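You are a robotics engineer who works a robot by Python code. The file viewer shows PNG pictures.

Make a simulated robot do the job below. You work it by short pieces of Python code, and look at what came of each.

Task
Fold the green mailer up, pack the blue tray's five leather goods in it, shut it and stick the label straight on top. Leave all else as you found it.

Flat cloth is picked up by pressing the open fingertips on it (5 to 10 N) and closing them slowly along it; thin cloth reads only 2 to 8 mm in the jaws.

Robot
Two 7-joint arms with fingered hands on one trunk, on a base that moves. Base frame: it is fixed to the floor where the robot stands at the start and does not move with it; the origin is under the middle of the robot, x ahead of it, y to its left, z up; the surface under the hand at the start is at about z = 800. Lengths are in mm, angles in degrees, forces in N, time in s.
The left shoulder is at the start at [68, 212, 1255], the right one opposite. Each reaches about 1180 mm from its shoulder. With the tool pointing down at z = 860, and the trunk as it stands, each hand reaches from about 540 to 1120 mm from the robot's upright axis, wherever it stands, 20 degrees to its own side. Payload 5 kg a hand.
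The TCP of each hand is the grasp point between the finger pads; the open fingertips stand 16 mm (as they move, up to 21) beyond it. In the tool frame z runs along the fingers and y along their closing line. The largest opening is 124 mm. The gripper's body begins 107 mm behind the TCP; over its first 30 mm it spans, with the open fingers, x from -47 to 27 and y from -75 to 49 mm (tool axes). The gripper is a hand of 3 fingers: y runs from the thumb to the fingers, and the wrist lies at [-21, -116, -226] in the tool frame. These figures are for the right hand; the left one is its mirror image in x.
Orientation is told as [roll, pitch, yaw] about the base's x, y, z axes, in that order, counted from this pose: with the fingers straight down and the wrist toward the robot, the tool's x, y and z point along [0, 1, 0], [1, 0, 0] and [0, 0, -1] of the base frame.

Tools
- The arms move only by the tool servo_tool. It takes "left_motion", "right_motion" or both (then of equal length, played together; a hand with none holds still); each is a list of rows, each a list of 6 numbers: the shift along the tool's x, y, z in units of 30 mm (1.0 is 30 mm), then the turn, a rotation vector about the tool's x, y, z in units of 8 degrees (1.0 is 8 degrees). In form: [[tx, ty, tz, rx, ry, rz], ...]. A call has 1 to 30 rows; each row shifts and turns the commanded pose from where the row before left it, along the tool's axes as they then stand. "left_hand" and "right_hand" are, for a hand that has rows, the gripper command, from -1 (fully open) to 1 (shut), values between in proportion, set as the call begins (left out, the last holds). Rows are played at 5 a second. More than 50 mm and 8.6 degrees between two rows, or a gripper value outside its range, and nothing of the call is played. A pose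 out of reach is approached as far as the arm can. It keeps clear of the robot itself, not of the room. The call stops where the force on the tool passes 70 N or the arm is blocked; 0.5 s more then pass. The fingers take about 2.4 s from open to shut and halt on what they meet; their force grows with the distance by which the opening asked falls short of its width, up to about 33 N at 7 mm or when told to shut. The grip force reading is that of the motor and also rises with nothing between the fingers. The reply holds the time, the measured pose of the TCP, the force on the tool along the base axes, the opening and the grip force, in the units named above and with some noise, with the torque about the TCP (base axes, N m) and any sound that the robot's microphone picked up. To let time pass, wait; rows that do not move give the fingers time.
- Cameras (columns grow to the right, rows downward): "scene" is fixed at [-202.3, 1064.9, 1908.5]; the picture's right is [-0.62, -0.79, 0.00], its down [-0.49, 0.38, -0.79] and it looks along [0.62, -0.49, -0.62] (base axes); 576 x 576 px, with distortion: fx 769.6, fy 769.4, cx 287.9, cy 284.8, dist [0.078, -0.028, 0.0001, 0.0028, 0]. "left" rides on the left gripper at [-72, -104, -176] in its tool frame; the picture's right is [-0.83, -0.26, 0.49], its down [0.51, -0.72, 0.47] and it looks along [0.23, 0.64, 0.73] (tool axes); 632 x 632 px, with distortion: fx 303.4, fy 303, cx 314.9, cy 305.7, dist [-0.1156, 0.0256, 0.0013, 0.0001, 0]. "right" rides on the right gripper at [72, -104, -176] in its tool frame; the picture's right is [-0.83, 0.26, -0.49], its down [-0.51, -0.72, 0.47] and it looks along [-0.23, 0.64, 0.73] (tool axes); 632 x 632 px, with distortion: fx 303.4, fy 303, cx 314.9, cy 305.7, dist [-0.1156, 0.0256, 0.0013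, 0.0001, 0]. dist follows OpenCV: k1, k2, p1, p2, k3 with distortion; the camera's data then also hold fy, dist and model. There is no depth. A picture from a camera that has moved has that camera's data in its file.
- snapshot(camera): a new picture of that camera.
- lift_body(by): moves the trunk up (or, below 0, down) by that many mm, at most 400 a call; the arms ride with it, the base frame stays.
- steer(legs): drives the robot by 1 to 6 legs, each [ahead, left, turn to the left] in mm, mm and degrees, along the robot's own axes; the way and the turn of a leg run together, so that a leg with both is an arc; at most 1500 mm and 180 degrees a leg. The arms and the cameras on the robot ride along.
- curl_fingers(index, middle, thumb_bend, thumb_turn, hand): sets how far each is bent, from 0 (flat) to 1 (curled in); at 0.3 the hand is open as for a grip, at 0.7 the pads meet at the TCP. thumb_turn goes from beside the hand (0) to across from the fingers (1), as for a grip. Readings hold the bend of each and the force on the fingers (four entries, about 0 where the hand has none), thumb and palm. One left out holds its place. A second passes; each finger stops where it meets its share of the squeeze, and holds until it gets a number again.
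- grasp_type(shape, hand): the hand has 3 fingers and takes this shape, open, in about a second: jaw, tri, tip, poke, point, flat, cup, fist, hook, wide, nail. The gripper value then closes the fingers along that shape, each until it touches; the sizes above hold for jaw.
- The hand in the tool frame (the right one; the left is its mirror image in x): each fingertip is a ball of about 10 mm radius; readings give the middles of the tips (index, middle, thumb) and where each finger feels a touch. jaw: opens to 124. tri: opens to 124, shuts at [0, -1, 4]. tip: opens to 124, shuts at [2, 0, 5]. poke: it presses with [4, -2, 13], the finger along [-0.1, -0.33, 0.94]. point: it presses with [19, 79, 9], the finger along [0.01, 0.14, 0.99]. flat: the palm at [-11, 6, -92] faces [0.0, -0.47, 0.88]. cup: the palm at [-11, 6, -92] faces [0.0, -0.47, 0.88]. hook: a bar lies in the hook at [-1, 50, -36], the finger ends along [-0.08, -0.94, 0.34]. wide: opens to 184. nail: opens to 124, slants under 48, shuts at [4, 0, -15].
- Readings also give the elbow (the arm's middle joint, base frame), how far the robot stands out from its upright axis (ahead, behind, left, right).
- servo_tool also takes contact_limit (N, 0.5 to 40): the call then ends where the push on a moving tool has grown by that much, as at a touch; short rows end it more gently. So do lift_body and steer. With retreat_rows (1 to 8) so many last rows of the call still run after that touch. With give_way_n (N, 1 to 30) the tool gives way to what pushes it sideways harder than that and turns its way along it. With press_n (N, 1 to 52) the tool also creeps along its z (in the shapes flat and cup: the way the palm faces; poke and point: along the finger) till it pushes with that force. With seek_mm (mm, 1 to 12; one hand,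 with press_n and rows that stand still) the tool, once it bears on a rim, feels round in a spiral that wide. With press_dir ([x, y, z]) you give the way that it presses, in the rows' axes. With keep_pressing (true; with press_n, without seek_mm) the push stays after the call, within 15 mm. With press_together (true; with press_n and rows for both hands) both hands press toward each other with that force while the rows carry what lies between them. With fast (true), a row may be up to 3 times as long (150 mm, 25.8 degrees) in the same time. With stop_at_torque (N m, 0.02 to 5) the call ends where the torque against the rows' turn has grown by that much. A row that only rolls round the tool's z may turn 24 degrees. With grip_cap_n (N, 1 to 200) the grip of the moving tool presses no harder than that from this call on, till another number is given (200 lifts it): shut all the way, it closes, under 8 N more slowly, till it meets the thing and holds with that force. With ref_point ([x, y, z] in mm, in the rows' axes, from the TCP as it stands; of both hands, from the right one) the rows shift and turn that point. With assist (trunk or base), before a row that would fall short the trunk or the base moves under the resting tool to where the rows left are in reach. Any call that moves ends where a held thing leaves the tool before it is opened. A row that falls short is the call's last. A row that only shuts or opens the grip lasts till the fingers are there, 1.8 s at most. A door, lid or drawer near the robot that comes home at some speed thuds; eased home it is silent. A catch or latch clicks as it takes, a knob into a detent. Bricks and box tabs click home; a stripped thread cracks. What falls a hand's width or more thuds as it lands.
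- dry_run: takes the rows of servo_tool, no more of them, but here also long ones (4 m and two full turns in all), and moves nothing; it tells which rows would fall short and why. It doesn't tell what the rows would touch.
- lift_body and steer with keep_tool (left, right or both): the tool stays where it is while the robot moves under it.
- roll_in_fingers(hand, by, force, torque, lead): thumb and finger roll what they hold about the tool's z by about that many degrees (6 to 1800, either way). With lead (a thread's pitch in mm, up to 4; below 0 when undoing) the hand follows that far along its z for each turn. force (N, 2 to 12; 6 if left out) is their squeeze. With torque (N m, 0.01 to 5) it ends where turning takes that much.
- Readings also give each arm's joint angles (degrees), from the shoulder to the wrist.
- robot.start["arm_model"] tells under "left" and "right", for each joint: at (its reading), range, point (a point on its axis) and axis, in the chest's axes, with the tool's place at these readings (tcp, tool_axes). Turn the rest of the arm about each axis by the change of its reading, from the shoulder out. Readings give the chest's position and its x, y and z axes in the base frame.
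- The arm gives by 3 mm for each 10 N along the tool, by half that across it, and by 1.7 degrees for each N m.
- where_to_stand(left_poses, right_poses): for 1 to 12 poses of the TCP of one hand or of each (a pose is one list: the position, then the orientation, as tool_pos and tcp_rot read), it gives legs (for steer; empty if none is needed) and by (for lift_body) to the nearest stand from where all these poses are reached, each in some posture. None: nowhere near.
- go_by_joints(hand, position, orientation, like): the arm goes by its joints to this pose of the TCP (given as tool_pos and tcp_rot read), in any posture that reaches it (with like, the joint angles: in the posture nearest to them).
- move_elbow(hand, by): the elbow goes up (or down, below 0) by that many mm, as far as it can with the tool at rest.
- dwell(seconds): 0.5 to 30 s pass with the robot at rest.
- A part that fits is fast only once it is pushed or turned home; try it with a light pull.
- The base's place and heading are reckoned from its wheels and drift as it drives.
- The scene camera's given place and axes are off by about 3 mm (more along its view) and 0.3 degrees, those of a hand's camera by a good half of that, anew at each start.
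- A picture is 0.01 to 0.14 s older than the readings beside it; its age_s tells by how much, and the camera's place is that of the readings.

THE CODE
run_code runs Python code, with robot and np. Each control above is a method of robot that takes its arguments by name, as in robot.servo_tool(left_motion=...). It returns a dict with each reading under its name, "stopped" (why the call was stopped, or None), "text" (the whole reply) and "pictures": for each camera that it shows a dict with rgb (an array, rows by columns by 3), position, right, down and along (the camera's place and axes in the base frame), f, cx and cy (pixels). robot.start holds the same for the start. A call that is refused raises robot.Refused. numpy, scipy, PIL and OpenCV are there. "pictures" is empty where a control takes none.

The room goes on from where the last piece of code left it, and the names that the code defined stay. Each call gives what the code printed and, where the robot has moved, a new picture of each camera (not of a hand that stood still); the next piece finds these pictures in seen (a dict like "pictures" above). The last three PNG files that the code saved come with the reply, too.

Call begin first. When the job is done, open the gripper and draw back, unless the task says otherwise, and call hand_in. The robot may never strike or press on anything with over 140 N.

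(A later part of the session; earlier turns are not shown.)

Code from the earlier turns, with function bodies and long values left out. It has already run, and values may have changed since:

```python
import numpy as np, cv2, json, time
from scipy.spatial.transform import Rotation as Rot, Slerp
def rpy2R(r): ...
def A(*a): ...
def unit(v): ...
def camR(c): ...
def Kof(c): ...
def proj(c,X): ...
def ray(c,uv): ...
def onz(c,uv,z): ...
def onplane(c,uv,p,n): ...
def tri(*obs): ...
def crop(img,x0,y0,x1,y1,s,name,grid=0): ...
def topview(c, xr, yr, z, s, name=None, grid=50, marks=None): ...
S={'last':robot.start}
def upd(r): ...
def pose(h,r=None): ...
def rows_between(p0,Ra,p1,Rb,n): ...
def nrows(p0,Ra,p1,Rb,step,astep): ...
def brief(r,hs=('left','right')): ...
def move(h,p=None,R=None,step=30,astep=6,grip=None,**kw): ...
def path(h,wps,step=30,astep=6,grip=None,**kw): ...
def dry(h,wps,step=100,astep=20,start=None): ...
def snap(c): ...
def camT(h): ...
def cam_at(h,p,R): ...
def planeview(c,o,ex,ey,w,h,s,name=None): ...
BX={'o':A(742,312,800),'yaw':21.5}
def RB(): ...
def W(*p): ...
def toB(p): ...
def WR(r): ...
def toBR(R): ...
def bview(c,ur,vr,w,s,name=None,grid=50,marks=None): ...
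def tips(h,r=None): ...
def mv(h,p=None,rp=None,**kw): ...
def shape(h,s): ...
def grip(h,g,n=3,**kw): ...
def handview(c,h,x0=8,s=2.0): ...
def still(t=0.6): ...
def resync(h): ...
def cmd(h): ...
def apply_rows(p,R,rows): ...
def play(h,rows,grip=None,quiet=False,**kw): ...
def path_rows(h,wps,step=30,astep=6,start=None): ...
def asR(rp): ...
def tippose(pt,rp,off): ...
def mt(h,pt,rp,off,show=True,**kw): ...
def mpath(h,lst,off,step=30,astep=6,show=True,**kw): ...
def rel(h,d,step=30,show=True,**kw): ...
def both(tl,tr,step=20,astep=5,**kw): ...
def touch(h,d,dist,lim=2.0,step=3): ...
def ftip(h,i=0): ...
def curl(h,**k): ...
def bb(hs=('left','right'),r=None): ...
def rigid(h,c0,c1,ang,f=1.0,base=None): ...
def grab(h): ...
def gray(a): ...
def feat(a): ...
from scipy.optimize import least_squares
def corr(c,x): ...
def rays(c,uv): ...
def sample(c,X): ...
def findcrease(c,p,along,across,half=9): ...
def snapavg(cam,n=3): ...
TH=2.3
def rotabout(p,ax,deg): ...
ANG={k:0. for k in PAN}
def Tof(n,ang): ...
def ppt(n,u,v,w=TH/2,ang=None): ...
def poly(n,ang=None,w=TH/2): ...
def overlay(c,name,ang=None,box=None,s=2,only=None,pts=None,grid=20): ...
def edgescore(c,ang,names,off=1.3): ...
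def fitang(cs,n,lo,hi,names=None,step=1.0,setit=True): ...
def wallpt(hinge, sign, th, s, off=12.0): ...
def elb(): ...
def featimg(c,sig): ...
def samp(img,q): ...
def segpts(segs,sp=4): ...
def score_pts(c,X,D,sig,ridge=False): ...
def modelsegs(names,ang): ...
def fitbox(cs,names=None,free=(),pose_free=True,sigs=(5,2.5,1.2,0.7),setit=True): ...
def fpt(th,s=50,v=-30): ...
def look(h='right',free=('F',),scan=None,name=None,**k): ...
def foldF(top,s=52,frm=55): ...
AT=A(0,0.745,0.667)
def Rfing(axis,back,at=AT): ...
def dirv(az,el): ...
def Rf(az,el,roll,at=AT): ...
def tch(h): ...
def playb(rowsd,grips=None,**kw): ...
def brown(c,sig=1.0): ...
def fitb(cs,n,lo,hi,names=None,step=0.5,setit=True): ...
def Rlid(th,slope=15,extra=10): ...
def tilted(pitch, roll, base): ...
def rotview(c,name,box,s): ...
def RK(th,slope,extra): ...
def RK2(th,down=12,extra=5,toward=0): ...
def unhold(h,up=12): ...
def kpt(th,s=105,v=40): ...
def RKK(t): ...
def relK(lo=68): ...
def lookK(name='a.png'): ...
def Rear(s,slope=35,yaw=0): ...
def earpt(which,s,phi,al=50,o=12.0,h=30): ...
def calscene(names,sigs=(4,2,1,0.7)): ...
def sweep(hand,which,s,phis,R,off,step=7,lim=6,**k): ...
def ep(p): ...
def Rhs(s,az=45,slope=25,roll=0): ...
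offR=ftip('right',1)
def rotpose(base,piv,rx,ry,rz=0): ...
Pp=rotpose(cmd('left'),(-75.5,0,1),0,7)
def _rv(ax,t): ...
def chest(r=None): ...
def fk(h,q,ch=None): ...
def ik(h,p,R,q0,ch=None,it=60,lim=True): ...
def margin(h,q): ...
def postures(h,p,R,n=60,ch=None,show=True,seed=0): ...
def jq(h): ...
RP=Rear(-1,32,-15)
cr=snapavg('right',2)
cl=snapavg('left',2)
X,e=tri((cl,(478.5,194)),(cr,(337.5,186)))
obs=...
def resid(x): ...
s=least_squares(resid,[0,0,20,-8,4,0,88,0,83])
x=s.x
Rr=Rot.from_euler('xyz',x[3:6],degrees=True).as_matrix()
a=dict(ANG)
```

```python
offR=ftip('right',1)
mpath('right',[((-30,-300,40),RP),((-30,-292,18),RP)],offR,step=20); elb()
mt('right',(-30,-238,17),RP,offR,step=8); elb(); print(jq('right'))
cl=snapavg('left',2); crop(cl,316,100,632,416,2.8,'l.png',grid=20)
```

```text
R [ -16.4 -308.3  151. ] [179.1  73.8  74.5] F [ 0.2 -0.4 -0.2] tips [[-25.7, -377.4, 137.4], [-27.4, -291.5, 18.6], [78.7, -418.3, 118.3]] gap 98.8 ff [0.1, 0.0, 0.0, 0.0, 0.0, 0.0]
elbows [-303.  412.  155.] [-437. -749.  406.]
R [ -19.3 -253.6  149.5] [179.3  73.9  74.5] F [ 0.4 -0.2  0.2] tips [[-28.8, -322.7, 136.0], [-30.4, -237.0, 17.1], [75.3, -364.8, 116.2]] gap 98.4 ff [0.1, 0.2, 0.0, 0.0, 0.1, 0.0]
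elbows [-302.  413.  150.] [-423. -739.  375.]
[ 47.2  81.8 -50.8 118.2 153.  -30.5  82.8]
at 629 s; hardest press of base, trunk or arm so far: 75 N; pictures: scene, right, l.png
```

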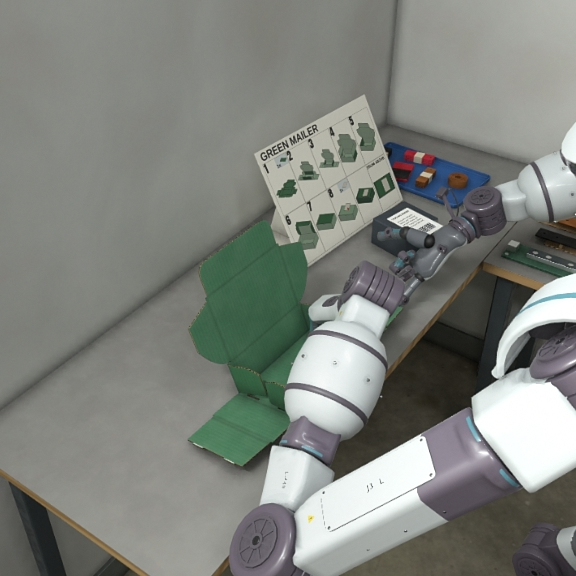

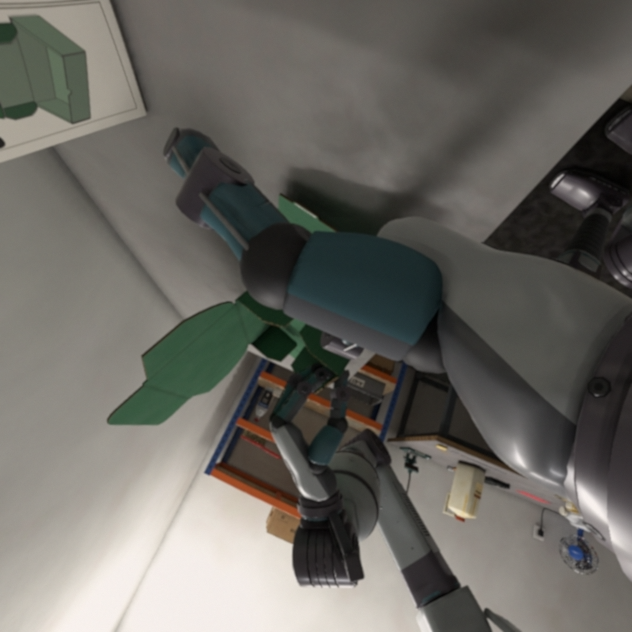

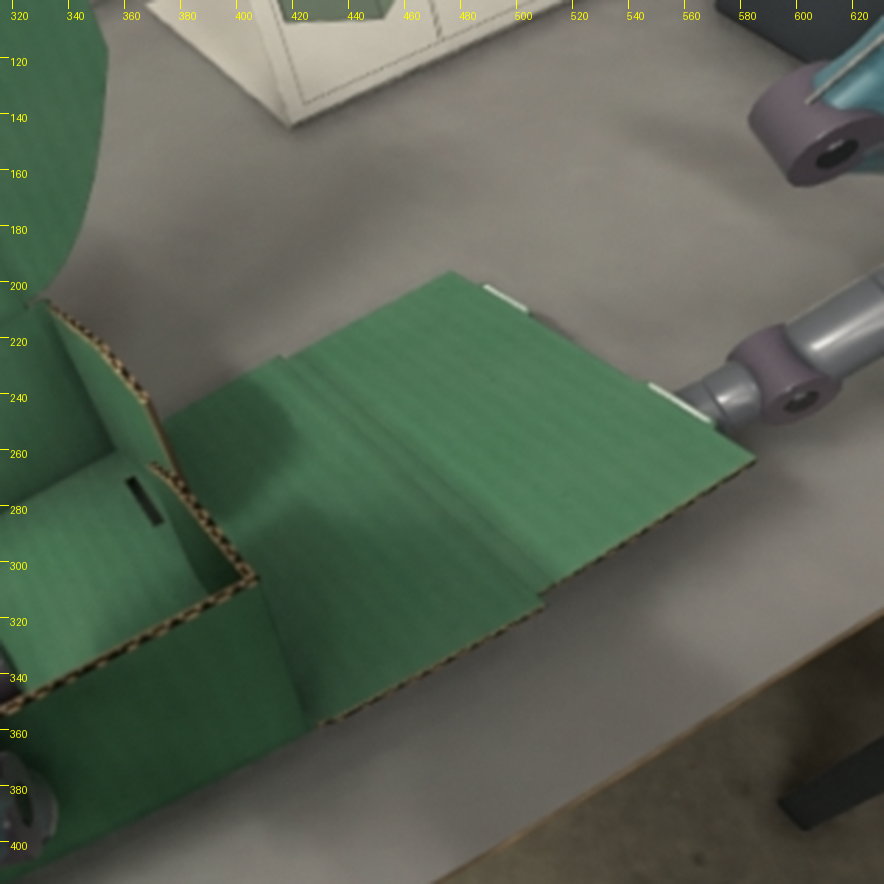

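```python
both((Pp[0],WR((-3,1.5,0))),tippose((-25,-228,22),RP,offR),step=5,astep=1.2)
still(0.5); bb()
cl=snapavg('left',2); overlay(cl,'l.png',box=(216,50,632,466),s=2.1)
```

```text
L [-73.4 -41.   55.5] [-3.2  1.6  0.2] F [-1.2  0.8  1.5] tips [[-66.6, -46.5, 52.0], [-67.7, -25.1, 49.3], [-83.4, -39.8, 53.0]] gap 0.1 ff [15.8, 5.4, 0.1, 0.0, 21.4, 0.0]
R [ -12.8 -245.   153.4] [179.2  74.1  74.6] F [ 0.4 -1.3 -0.9] tips [[-22.1, -314.2, 140.1], [-22.6, -226.7, 23.3], [81.6, -355.6, 120.7]] gap 98.3 ff [0.0, 0.8, 0.1, 0.0, 0.0, 0.0]
L [-73.3 -41.1  55.4] [-3.2  1.6  0.1] F [0.9 0.7 0.2] tips [[-66.5, -46.5, 51.9], [-67.6, -25.2, 49.2], [-83.3, -39.8, 52.9]] gap 0.1 ff [15.7, 5.7, 0.0, 0.1, 21.1, 0.0]
R [ -12.9 -244.7  153.5] [179.2  74.   74.6] F [-0.2 -1.8 -0.8] tips [[-22.1, -313.9, 140.1], [-25.7, -233.1, 13.5], [82.2, -356.0, 120.9]] gap 98.3 ff [0.0, 0.8, 0.0, 0.0, 0.1, 0.1]
at 631 s; hardest press of base, trunk or arm so far: 75 N; pictures: scene, right, left, l.png
```

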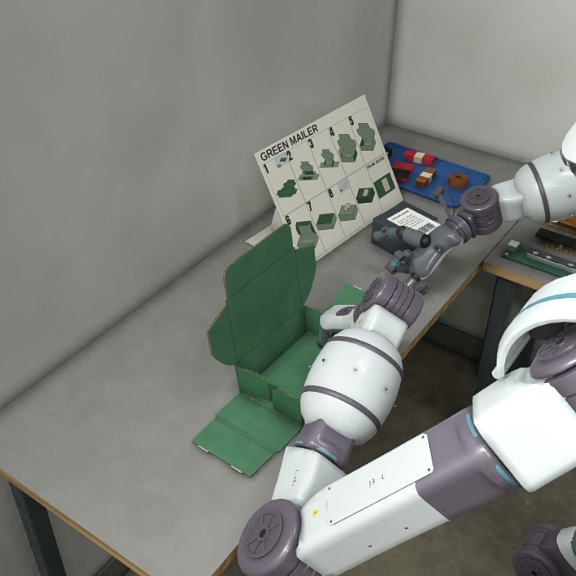

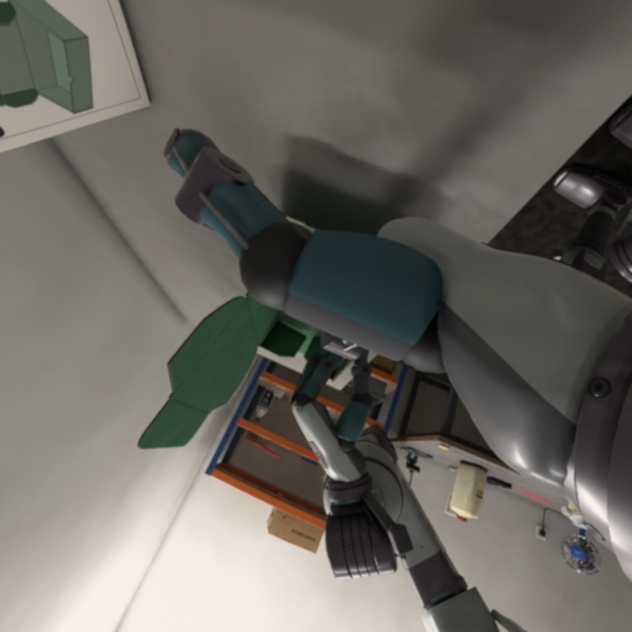

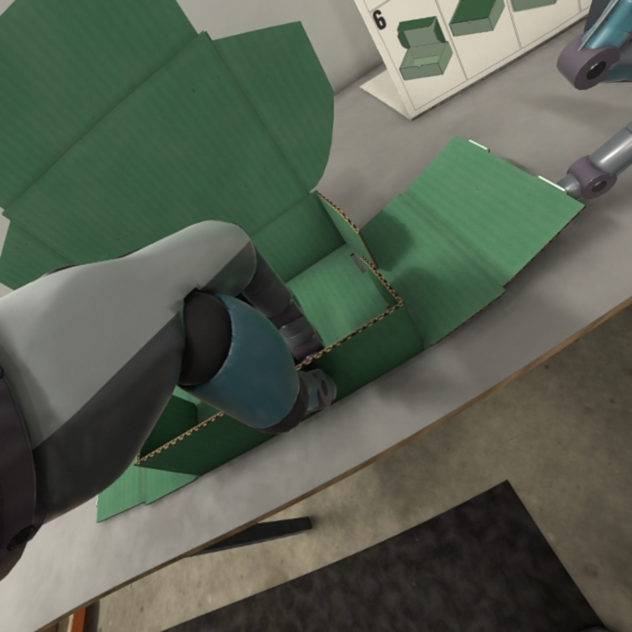

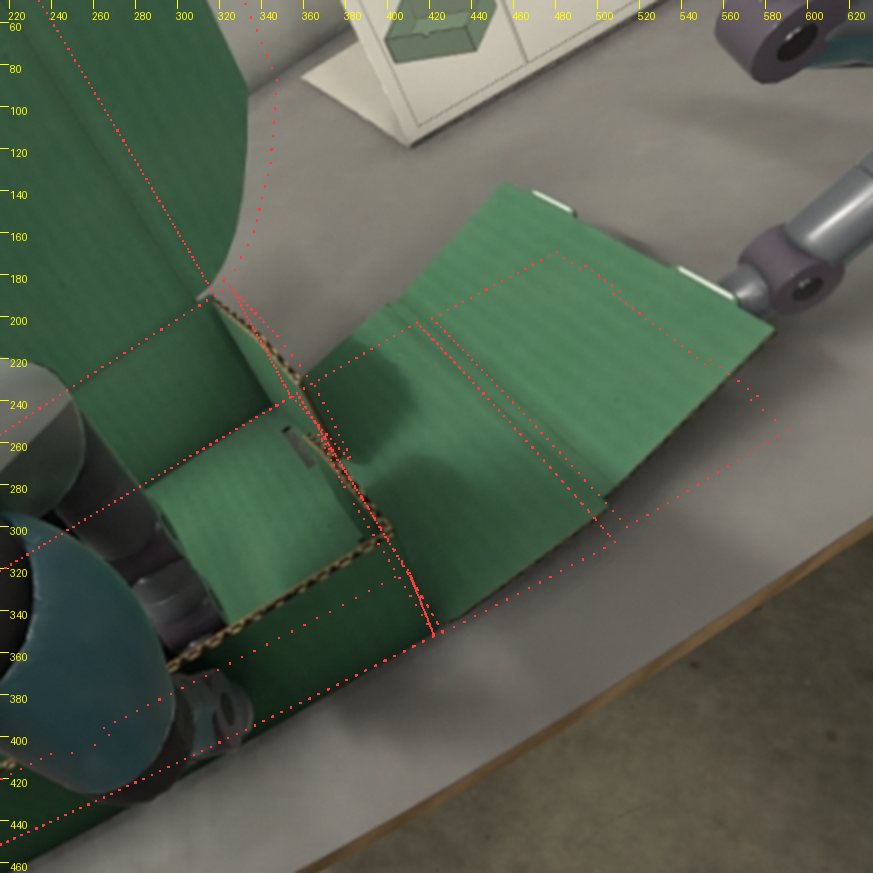

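```python
src='''
def fitpts(obs,free,pose_free=True,setit=True,prior=None):
    free=list(free)
    def res(x):
        a=dict(ANG); a.update(zip(free,x[3:])); q=x[:3] if pose_free else np.zeros(3); Rz=Rot.from_euler('z',q[2],degrees=True).as_matrix(); o=[]
        for c,n,u,v,uv in obs: o+=list(proj(c,W(Rz@ppt(n,u,v,TH/2,a)+A(q[0],q[1],0)))-A(uv))
        o+=list(0.01*x[:3])+[0.01*(x[3+i]-ANG[k]) for i,k in enumerate(free)]
        if prior: o+=list(prior(a))
        return np.array(o)
    s=least_squares(res,np.r_[0,0,0,[ANG[k] for k in free]]); x=s.x
    print('shift',x[:3].round(1),{k:round(float(v),1) for k,v in zip(free,x[3:])},'res',s.fun[:2*len(obs)].round(1))
    if setit:
        if pose_free: BX['o']=W(x[0],x[1],0); BX['yaw']+=x[2]
        ANG.update({k:float(v) for k,v in zip(free,x[3:])})
    return x
'''
open('h13.py','w').write(src); exec(src)
Pw=(Pp[0].copy(),Pp[1].copy())
o=[(cl,'IR',70,-265,(456,137)),(cl,'IR',-70,-265,(584,206)),(cl,'SR',-76,-189,(504,292)),(cl,'SR',76,-189,(401,194)),(cl,'SR',-76,-118.3,(425,349)),(cl,'base',55,-111.3,(352,254)),(cl,'base',25,-111.3,(363,271)),(cl,'F',-146.5,-114.8,(402,304)),(cl,'K',146.2,-114.8,(317,192)),(cl,'F',-146.5,114.8,(137,462)),(cl,'IL',-70,265,(98,521))]
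fitpts(o,['F','K','SR','rR','IR'],prior=lambda a:[0.3*(a['rR']-a['IR'])])
overlay(cl,'l.png',box=(66,50,632,566),s=1.7); bb()
```

```text
shift [-6.   3.6  3.9] {'F': 92.4, 'K': 85.8, 'SR': 11.8, 'rR': 6.5, 'IR': 6.5} res [-0.6 -1.7  0.3  1.9 -0.6 -0.2 -1.6  1.1  1.6 -1.3 -0.5  0.4  0.9  1.1
 -0.4 -0.2  0.2 -0.2 -0.6  0.4  2.7 -0.6]
L [-70.2 -40.   55.4] [-3.2  1.6 -3.8] F [0.9 0.7 0.2] tips [[-63.8, -45.9, 51.9], [-63.4, -24.5, 49.2], [-80.1, -38.1, 52.9]] gap 0.1 ff [15.7, 5.7, 0.0, 0.1, 21.1, 0.0]
R [ -23.7 -247.2  153.5] [179.2  74.   70.7] F [-0.3 -1.8 -0.8] tips [[-37.7, -315.6, 140.1], [-35.8, -234.8, 13.5], [63.5, -364.7, 120.9]] gap 98.3 ff [0.0, 0.8, 0.0, 0.0, 0.1, 0.1]
at 631 s; hardest press of base, trunk or arm so far: 75 N; pictures: l.png
```

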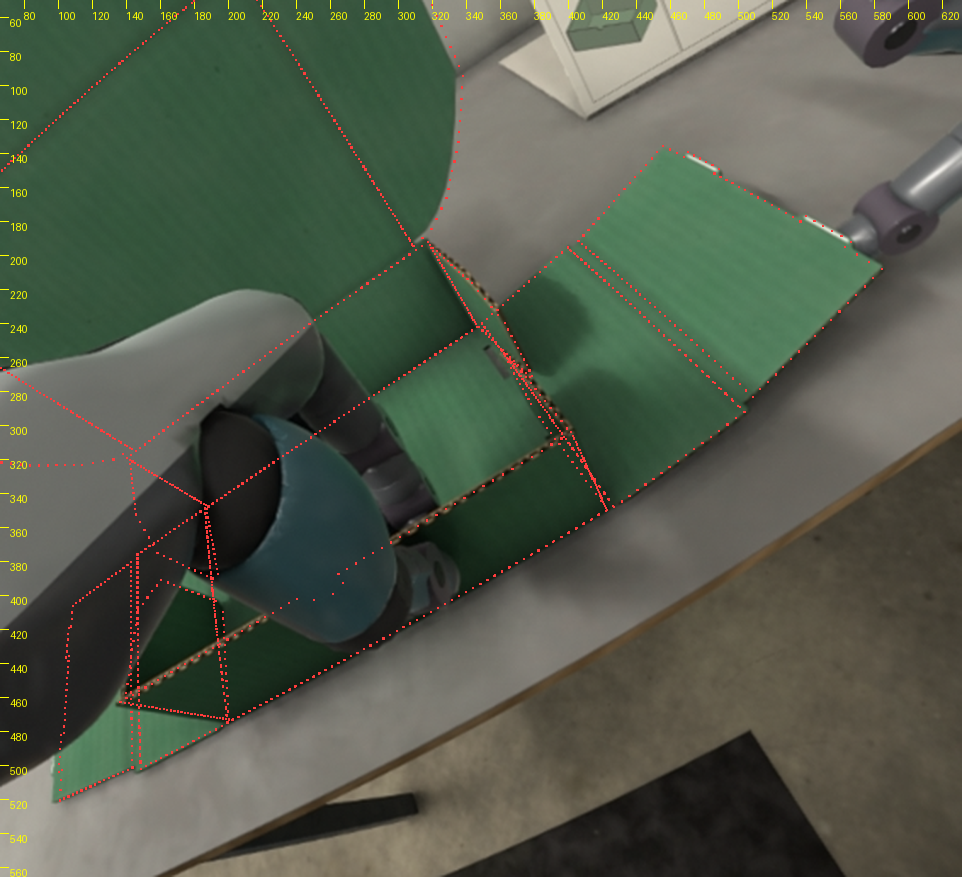

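```python
resync('right'); offR=ftip('right',1); RP=RB().T@cmd('right')[1]
def sp(th,s,u=-15,off=12,side=-1):
    v,w=wallpt(side*118.3,side,th,s,off); return A(u,v,max(w,15))
mpath('right',[(sp(18,105,-30),RP),(sp(28,100,-22),RP),(sp(40,98),RP),(sp(50,96),RP)],offR,step=6)
print(tch('right'),ftip('right',1),offR); elb()
cl=snapavg('left',2); a=dict(ANG); a.update(SR=50,rR=0,IR=0); overlay(cl,'l.png',ang=a,box=(216,20,632,436),s=2.1)
```

```text
R [  -3.7 -201.8  208. ] [179.1  74.1  70.6] F [ 0.4 -1.7 -0.7] tips [[-17.6, -270.2, 194.7], [-6.4, -183.0, 82.5], [82.6, -319.1, 174.9]] gap 98.3 ff [0.0, 1.4, 0.0, 0.0, 0.1, 0.0]
['right_touch: [-, [-11.0, 123.3, -9.9], -]'] [ -9.1 125.3 -18.1] [-15.9 136.7 -31. ]
elbows [-269.  412.  139.] [-434. -704.  360.]
at 635 s; hardest press of base, trunk or arm so far: 75 N; pictures: scene, right, l.png
```

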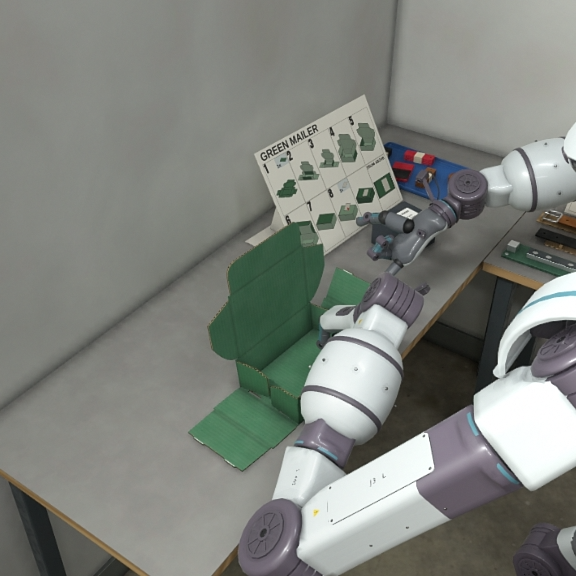

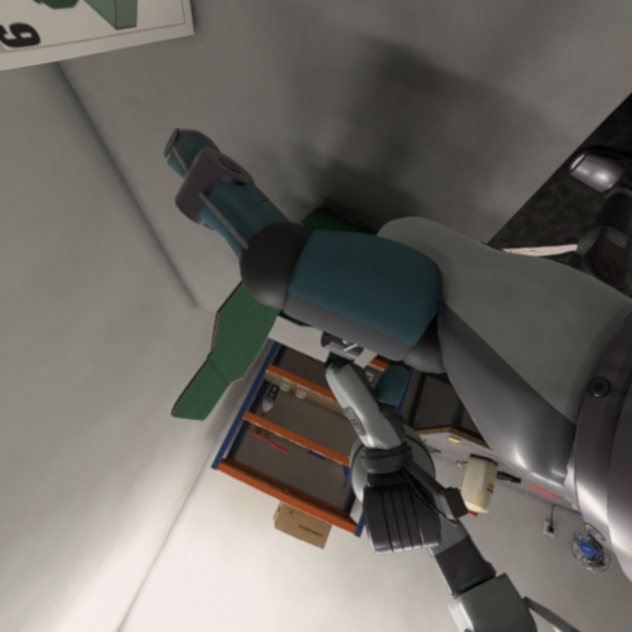

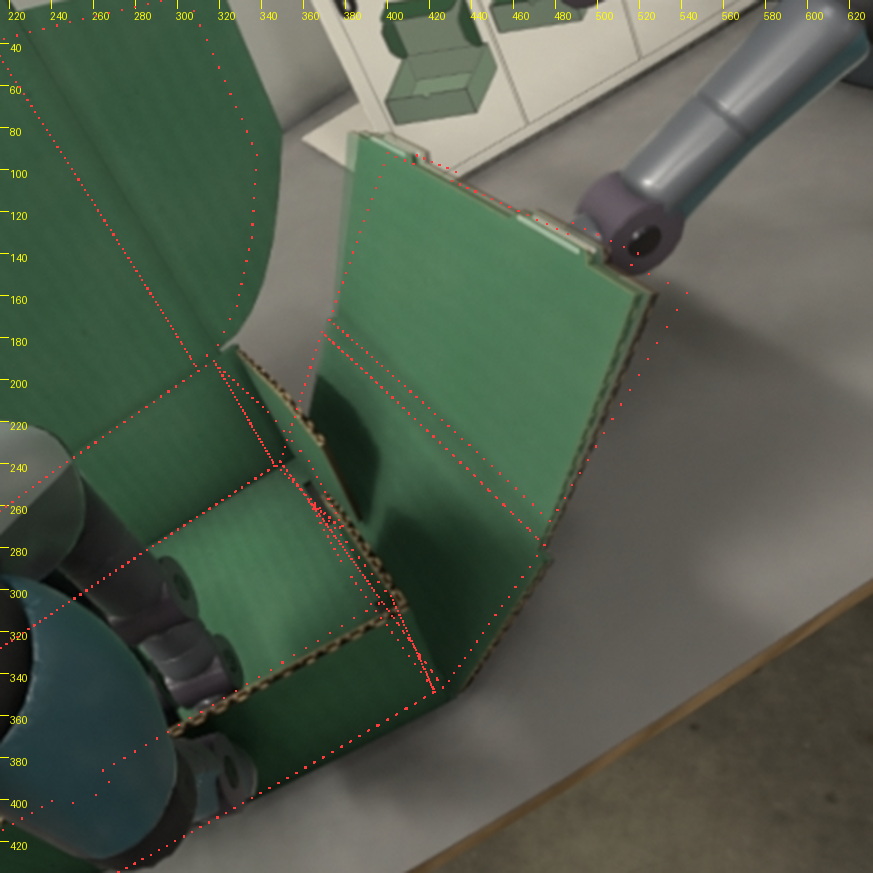

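```python
offR=A(-14,131,-24)
mpath('right',[(sp(60,98,-12),RP),(sp(70,97,-10),RP),(sp(80,96,-8),RP)],offR,step=6)
still(0.6); bb(); print(tch('right'),ftip('right',1),offR); elb()
cl=snapavg('left',2); a=dict(ANG); a.update(SR=80,rR=0,IR=0); overlay(cl,'l.png',ang=a,box=(216,20,632,436),s=2.1)
```

```text
R [   0.4 -164.1  226.1] [179.2  74.1  70.7] F [ 0.5 -1.2 -0.6] tips [[-13.5, -232.5, 212.8], [-4.4, -158.8, 81.4], [86.7, -281.5, 192.9]] gap 98.3 ff [0.0, 0.8, 0.1, 0.0, 0.1, 0.0]
L [-70.1 -39.7  55.2] [-3.   1.7 -3.8] F [0.  1.6 0.6] tips [[-63.8, -48.0, 51.2], [-63.1, -25.8, 50.3], [-80.4, -41.0, 52.4]] gap 0.4 ff [15.7, 5.0, 0.0, 0.0, 20.3, 0.0]
R [ 1.000e-01 -1.644e+02  2.262e+02] [179.1  74.1  70.6] F [ 0.5 -0.5 -0.7] tips [[-13.8, -232.8, 212.9], [-11.2, -145.7, 95.4], [86.4, -281.7, 193.1]] gap 98.3 ff [0.0, 0.9, 0.0, 0.0, 0.0, 0.0]
['right_touch: [-, [-20.6, 131.2, -13.5], -]'] [-17.2 129.6 -22.3] [-14. 131. -24.]
elbows [-269.  411.  142.] [-414. -697.  350.]
at 638 s; hardest press of base, trunk or arm so far: 75 N; pictures: scene, right, l.png
```

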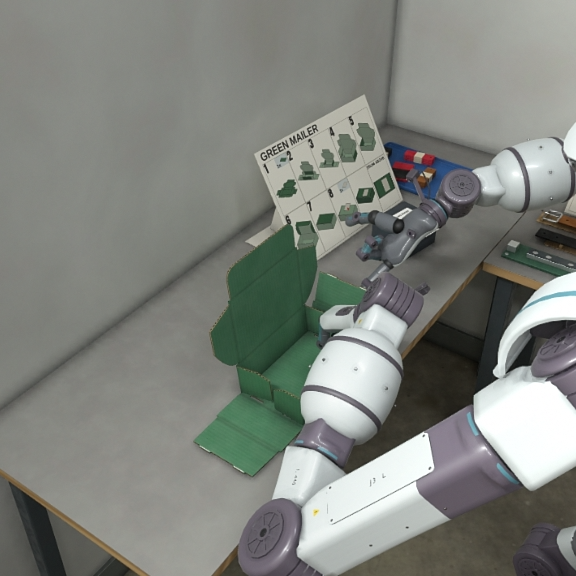

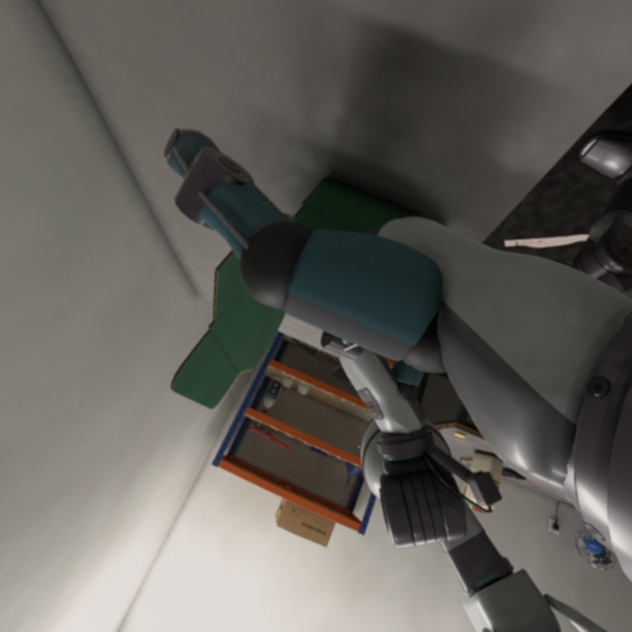

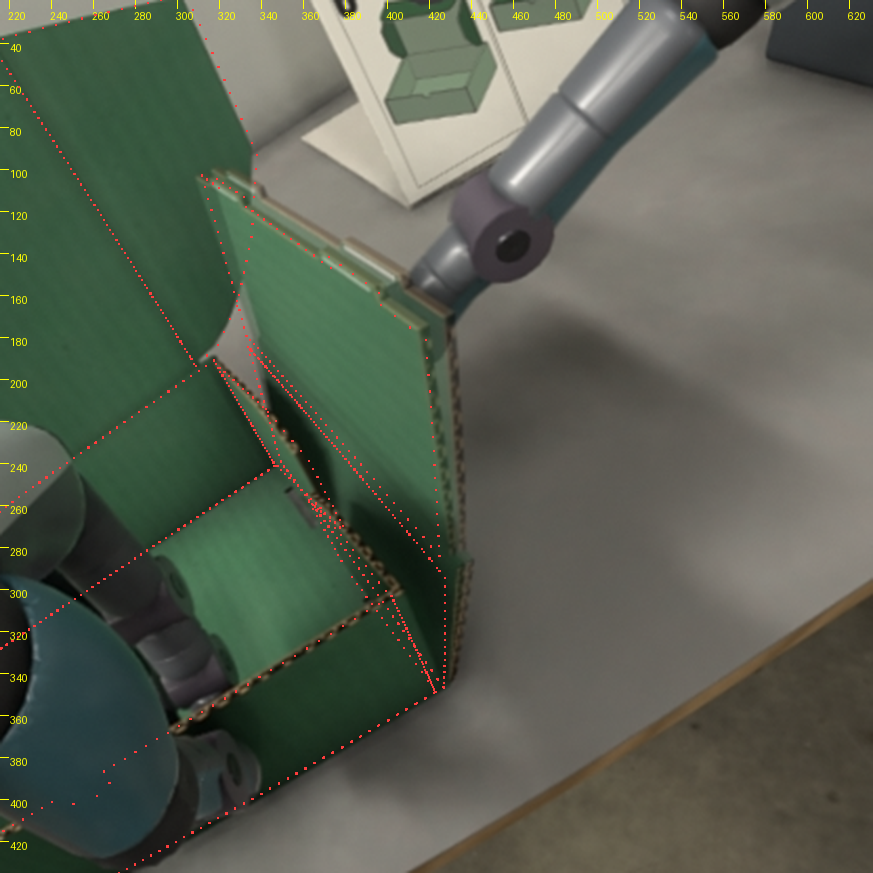

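```python
mpath('right',[((-8,-130,100),RP),((-8,-118,108),RP),((-8,-108,114),RP)],offR,step=5)
still(0.6); bb(); print(tch('right'),ftip('right',1),offR); elb()
cl=snapavg('left',1); a=dict(ANG); a.update(SR=91,rR=15,IR=15); overlay(cl,'l.png',ang=a,box=(166,20,582,436),s=2.1)
```

```text
R [   1.1 -126.3  247.9] [178.9  74.4  70.4] F [-0.7 -2.4  0. ] tips [[-12.9, -194.8, 235.0], [5.9, -110.0, 124.1], [87.8, -243.7, 216.0]] gap 98.3 ff [0.0, 1.5, 0.0, 0.0, 0.0, 0.1]
L [-70.8 -39.8  54.5] [-3.   1.7 -3.7] F [-0.9  1.8 -1.1] tips [[-64.5, -46.4, 50.1], [-65.7, -24.3, 49.2], [-81.2, -40.5, 51.2]] gap 0.0 ff [15.3, 3.6, 0.0, 0.1, 19.7, 0.0]
R [   1.  -126.2  248.2] [178.5  74.2  69.9] F [ 0.4 -1.7  0.8] tips [[-13.0, -194.6, 235.1], [-21.5, -113.0, 107.5], [87.6, -243.6, 216.3]] gap 98.3 ff [0.0, 2.3, 0.1, 0.0, 0.0, 0.0]
['right_touch: [-, [-33.5, 147.1, -32.5], -]'] [-26.6 136.6 -33.2] [-14. 131. -24.]
elbows [-268.  412.  141.] [-387. -689.  347.]
at 642 s; hardest press of base, trunk or arm so far: 75 N; pictures: scene, right, l.png
```

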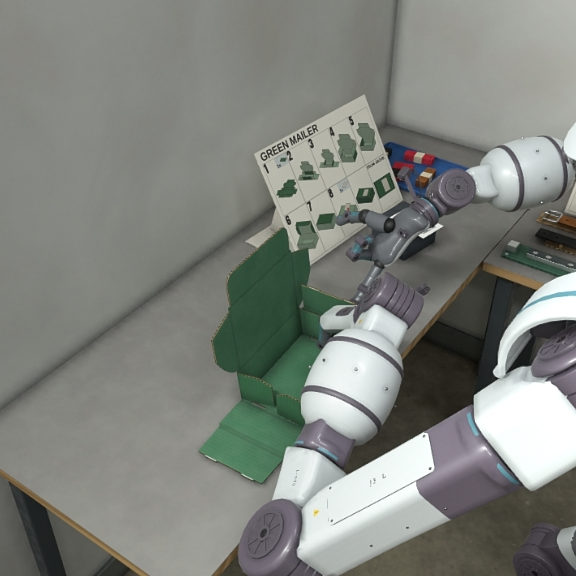

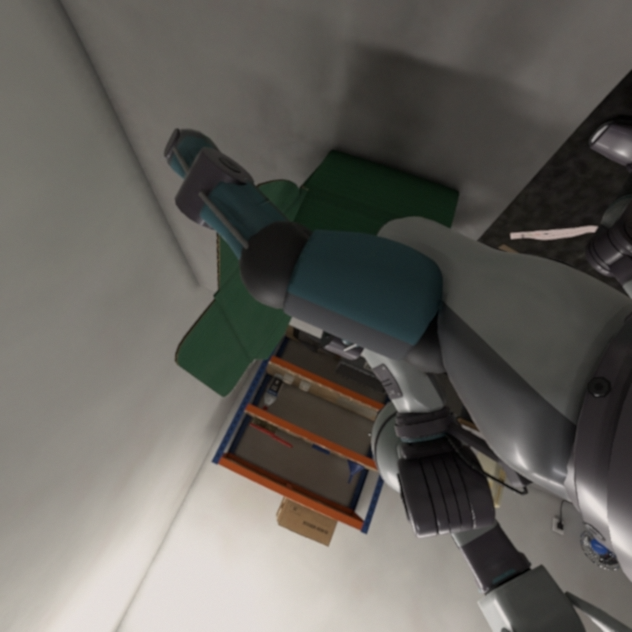

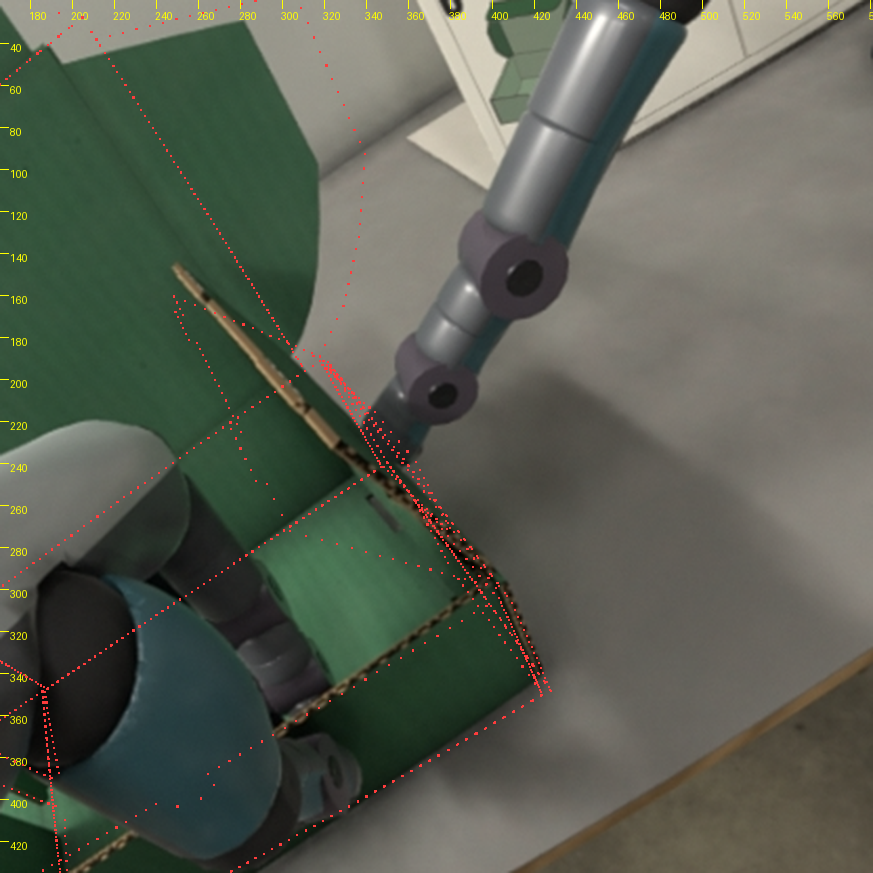

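```python
mpath('right',[((-8,-150,118),RP),((-8,-230,135),RP)],offR,step=10)
still(0.5)
grip('left',0.25,n=5); bb('left')
rel('left',(0,0,75),step=15)
cl=snapavg('left',2); cs=snapavg('scene',2); overlay(cl,'l.png',box=(66,50,632,566),s=1.7)
```

```text
R [   0.5 -246.4  268. ] [179.5  73.8  71. ] F [-0.4 -0.1 -0.2] tips [[-13.4, -314.8, 254.4], [-8.9, -228.4, 136.0], [87.4, -362.5, 234.1]] gap 98.3 ff [0.0, 0.1, 0.1, 0.0, 0.1, 0.0]
L [-70.6 -40.1  55. ] [-3.   1.8 -3.8] F [-0.5 -0.6  0. ] tips [[-40.1, -51.5, 49.8], [-36.4, -27.5, 48.2], [-104.2, -37.7, 53.2]] gap 45.3 ff [0.0, 0.1, 0.0, 0.0, 0.0, 0.0]
L [-70.2 -38.5 130.2] [-3.2  1.7 -3.9] F [-0.3  0.2  0.1] tips [[-39.8, -50.0, 125.1], [-36.1, -26.0, 123.4], [-103.8, -36.1, 128.4]] gap 45.3 ff [0.0, 0.0, 0.0, 0.0, 0.0, 0.1]
at 650 s; hardest press of base, trunk or arm so far: 75 N; pictures: scene, right, left, l.png
```

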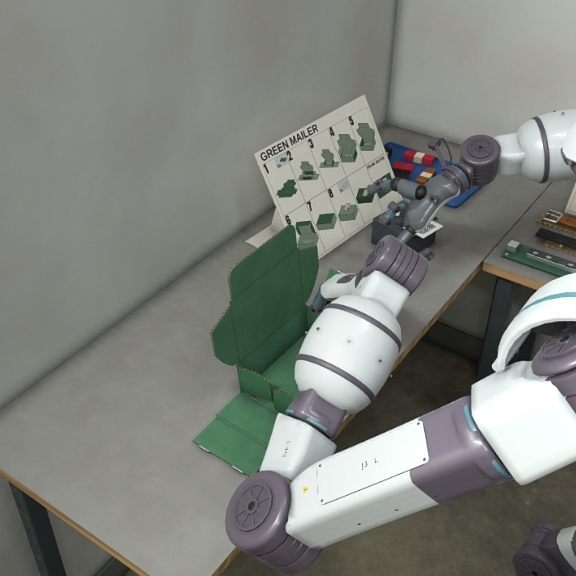

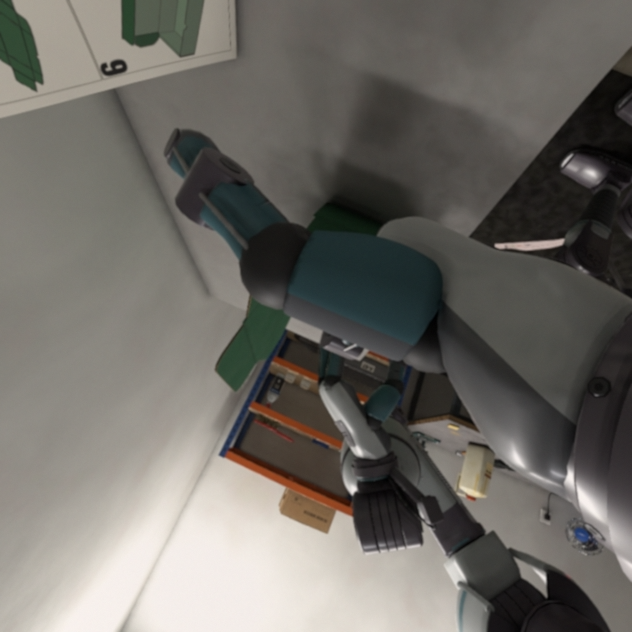

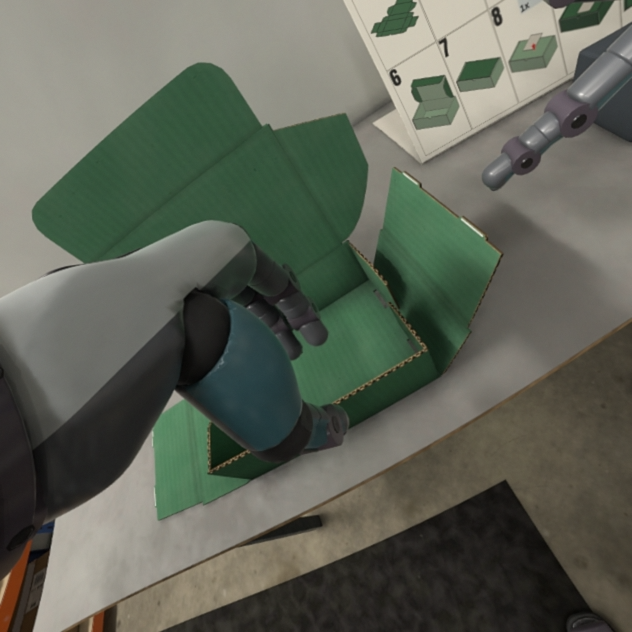

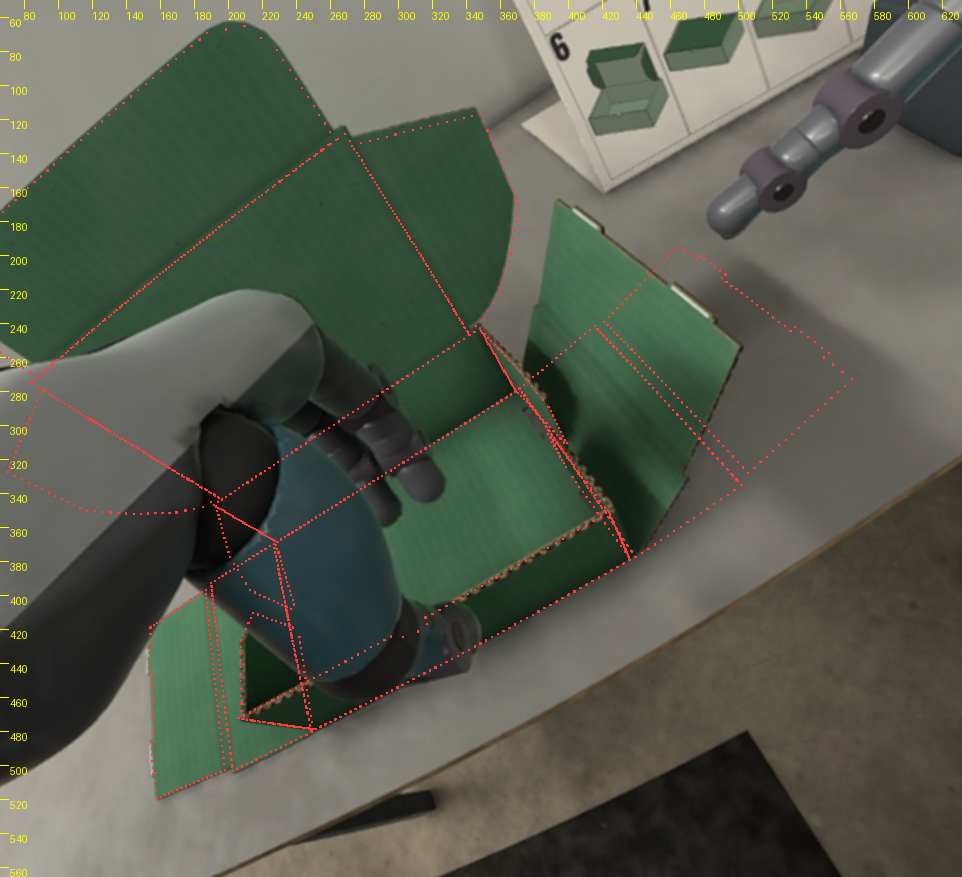

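```python
ANG.update(SR=55,rR=3,IR=3,F=90)
fitbox([cl],['base','F','K','lid','tuck','wR','SL','IL','SR','IR'],free=['F','K','SR','IR','wR'],sigs=(2,1.2,0.7))
overlay(cl,'l.png',box=(66,50,632,566),s=1.7)
def RJ(s,pitch,yaw=90):   # jaw, thumb outside; s=-1 right hand / right side, +1 left
    return rpy2R([0,-pitch,-s*yaw])
print(RJ(-1,30)@A(0,0,1), RJ(-1,30)@AT)
for pt,pi in (((-5,-200,90),35),((-5,-110,125),30),((-5,-63,65),5)):
    print(pt,pi); postures('right',*tippose(pt,RJ(-1,pi,85),A(0,131,-24)),n=30)
print(jq('right'))
```

```text
fit (array([ 1.5, -1.7]), np.float64(0.54)) {'F': 88.6, 'K': 83.1, 'SR': 58.9, 'IR': 4.8, 'wR': 8.4} score 213.0
[ 1.11022302e-16  5.00000000e-01 -8.66025404e-01] [ 1.56763491e-16  9.78688926e-01 -2.05138944e-01]
(-5, -200, 90) 35
[ 39.   9.  26.  93. -99. 115. 103.] m 0 elbow [-397. -328.    6.] wrist [ -11. -518.  114.]
[ 34.  44. -10.  93. -64.  77.  97.] m 38 elbow [-452. -565.  116.] wrist [ -11. -518.  114.]
[ 35.  49. -16.  93. 121. -72. -85.] m 43 elbow [-447. -592.  146.] wrist [ -12. -518.  114.]
[ 67.  68. -69.  93. -25.  55.  73.] m 51 elbow [-384. -665.  304.] wrist [ -12. -518.  114.]
[ 102.   67. -116.   93.   -2.   51.   55.] m 31 elbow [-327. -663.  390.] wrist [ -11. -518.  114.]
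[-66. 116.  47.  93.   9.  52.  47.] m 0 elbow [-299. -652.  423.] wrist [ -11. -518.  114.]
[ -60.  119.   38.   93. -164.  -53. -138.] m 0 elbow [-280. -641.  444.] wrist [ -11. -518.  114.]
[ 120.   61. -142.   93. -164.  -53. -138.] m 0 elbow [-280. -641.  444.] wrist [ -11. -518.  114.]
[ 123.   59. -147.   93.   20.   54.   39.] m 0 elbow [-267. -633.  457.] wrist [ -11. -518.  114.]
[123.   3. 147.  93.  90. 104.   5.] m 0 elbow [ -61. -278.  482.] wrist [ -11. -519.  114.]
[ -48.  136.    9.   93. -136.  -63. -158.] m 11 elbow [-190. -562.  517.] wrist [ -11. -518.  114.]
(-5, -110, 125) 30
[  40.    3.   22.  104. -107.  115.  111.] m 0 elbow [-389. -273.    1.] wrist [ -11. -425.  176.]
[ 36.  39. -10. 104. 103. -76. -67.] m 39 elbow [-433. -535.   94.] wrist [ -11. -425.  176.]
[ 42.  51. -25. 104. -66.  63. 108.] m 40 elbow [-418. -600.  165.] wrist [ -11. -425.  176.]
[ 43.  54. -28. 104. 117. -60. -73.] m 40 elbow [-414. -610.  180.] wrist [ -11. -425.  176.]
[ 55.  62. -48. 104. -51.  51.  99.] m 40 elbow [-389. -644.  250.] wrist [ -11. -425.  176.]
[-66. 116.  56. 104.  -5.  38.  64.] m 0 elbow [-298. -651.  428.] wrist [ -11. -425.  176.]
[ 124.   60. -137.  104.    8.   38.   53.] m 10 elbow [-273. -637.  464.] wrist [ -11. -425.  176.]
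[ -52.  123.   36.  104. -164.  -39. -133.] m 0 elbow [-258. -625.  485.] wrist [ -11. -425.  176.]
[ 128.   57. -144.  104. -164.  -39. -133.] m 0 elbow [-258. -625.  485.] wrist [ -11. -425.  176.]
[130.  -9. 147. 104.  95. 101.   6.] m 0 elbow [ -70. -180.  541.] wrist [ -11. -425.  176.]
[ -40.  147.    4.  104. -123.  -56. -163.] m 0 elbow [-154. -491.  590.] wrist [ -11. -426.  176.]
(-5, -63, 65) 5
[  41.    8.    6.  111. -125.  115.  118.] m 0 elbow [-381. -306.    7.] wrist [  -7. -327.  244.]
[ 42.  29. -10. 111.  72. -95. -52.] m 20 elbow [-387. -458.   57.] wrist [  -7. -327.  244.]
[ 53.  49. -35. 111. -94.  72. 133.] m 33 elbow [-361. -585.  177.] wrist [  -7. -327.  244.]
[ 63.  56. -50. 111.  92. -62. -47.] m 33 elbow [-342. -617.  238.] wrist [  -7. -327.  244.]
[-55. 124.  50. 111. -53.  28. 116.] m 11 elbow [-246. -617.  479.] wrist [  -7. -327.  244.]
[ 128.   55. -134.  111.  -48.   26.  112.] m 13 elbow [-239. -610.  494.] wrist [  -7. -327.  244.]
[-49. 127.  42. 111. 138. -24. -72.] m 17 elbow [-231. -601.  511.] wrist [  -7. -327.  244.]
[ 137.  -23.  147.  111.  -81.  -79. -168.] m 0 elbow [-110.  -66.  587.] wrist [  -7. -327.  244.]
[ -36.  142.   20.  111. -164.  -19. -122.] m 0 elbow [-181. -521.  603.] wrist [  -7. -327.  244.]
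[-36. 142.  19. 111.  18.  19.  56.] m 5 elbow [-179. -517.  606.] wrist [  -7. -327.  244.]
[ 60.1  83.9 -49.9 121.8 145.  -33.4 103.1]
at 650 s; hardest press of base, trunk or arm so far: 75 N; pictures: l.png
```

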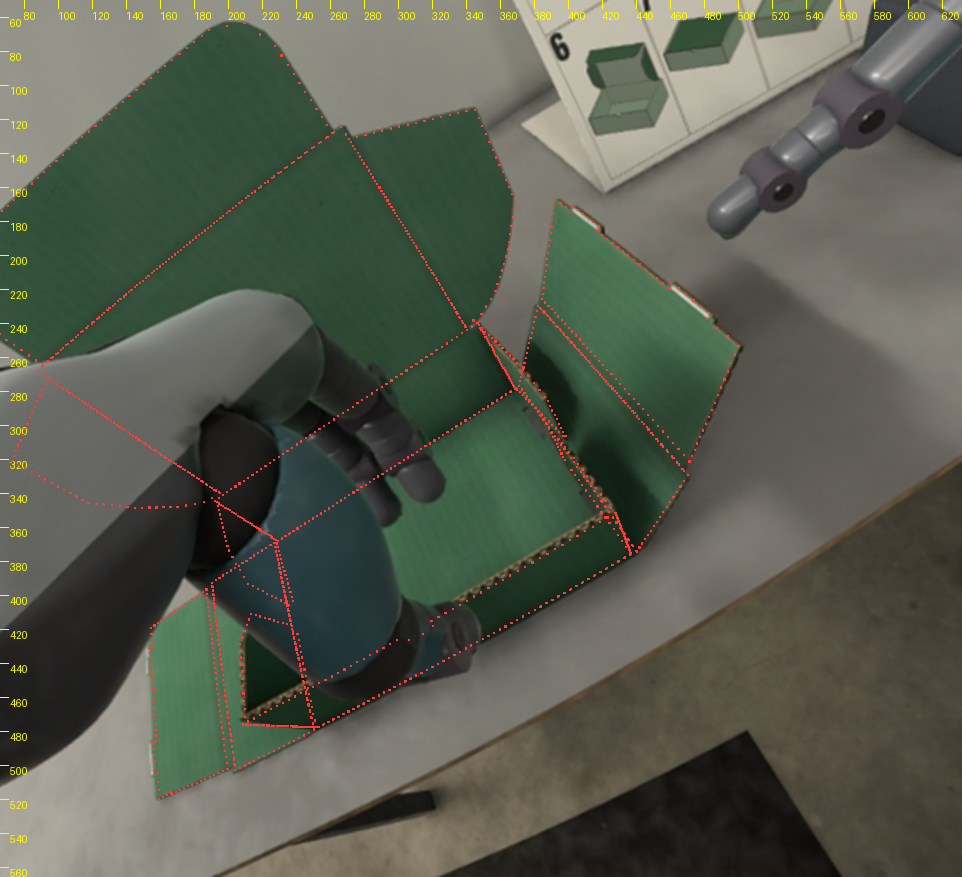

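```python
for uv in ((387.5,218),(406,207.5),(439,229),(423,238)): print(toB(onz(cs,uv,885)).round())
for uv in ((372,239),(404,259),(435,243)): print(toB(onz(cs,uv,800)).round())
resync('left')
mv('left',(-30,55,130),(0,0,0),step=20)
mv('left',(-2,55,130),(0,0,0),step=20)
mv('left',(-2,55,40),(0,0,0),step=15); elb(); print(jq('left'))
cl=snapavg('left',2); overlay(cl,'l.png',s=1.4)
```

```text
[  95. -486.   85.]
[  82. -552.   85.]
[ -29. -511.   85.]
[ -16. -457.   85.]
[ 141. -497.    0.]
[  32. -466.    0.]
[   3. -569.    0.]
L [-29.4  55.  130.1] [-0.1 -0.1  0. ] F [-0.   1.   0.7] tips [[1.9, 45.9, 125.5], [4.0, 70.1, 125.1], [-63.0, 55.3, 127.2]] gap 45.3 ff [0.0, 0.0, 0.1, 0.0, 0.1, 0.1]
L [ -1.8  55.7 129.9] [ 0.  -0.1  0. ] F [-0.8 -0.2  0.5] tips [[29.5, 46.6, 125.3], [31.6, 70.8, 125.0], [-35.4, 55.9, 127.0]] gap 45.3 ff [0.0, 0.0, 0.0, 0.0, 0.0, 0.0]
L [-2.5 54.9 41.2] [ 0.  -0.1  0. ] F [-1.   0.6  0.2] tips [[28.8, 45.8, 36.6], [30.9, 70.0, 36.3], [-36.1, 55.2, 38.3]] gap 45.3 ff [0.0, 0.0, 0.0, 0.1, 0.1, 0.0]
elbows [-290.  470.  169.] [-470. -711.  406.]
[ 65.   40.1 -59.6 126.7  21.2 -91.2  65.6]
at 654 s; hardest press of base, trunk or arm so far: 75 N; pictures: scene, left, l.png
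```

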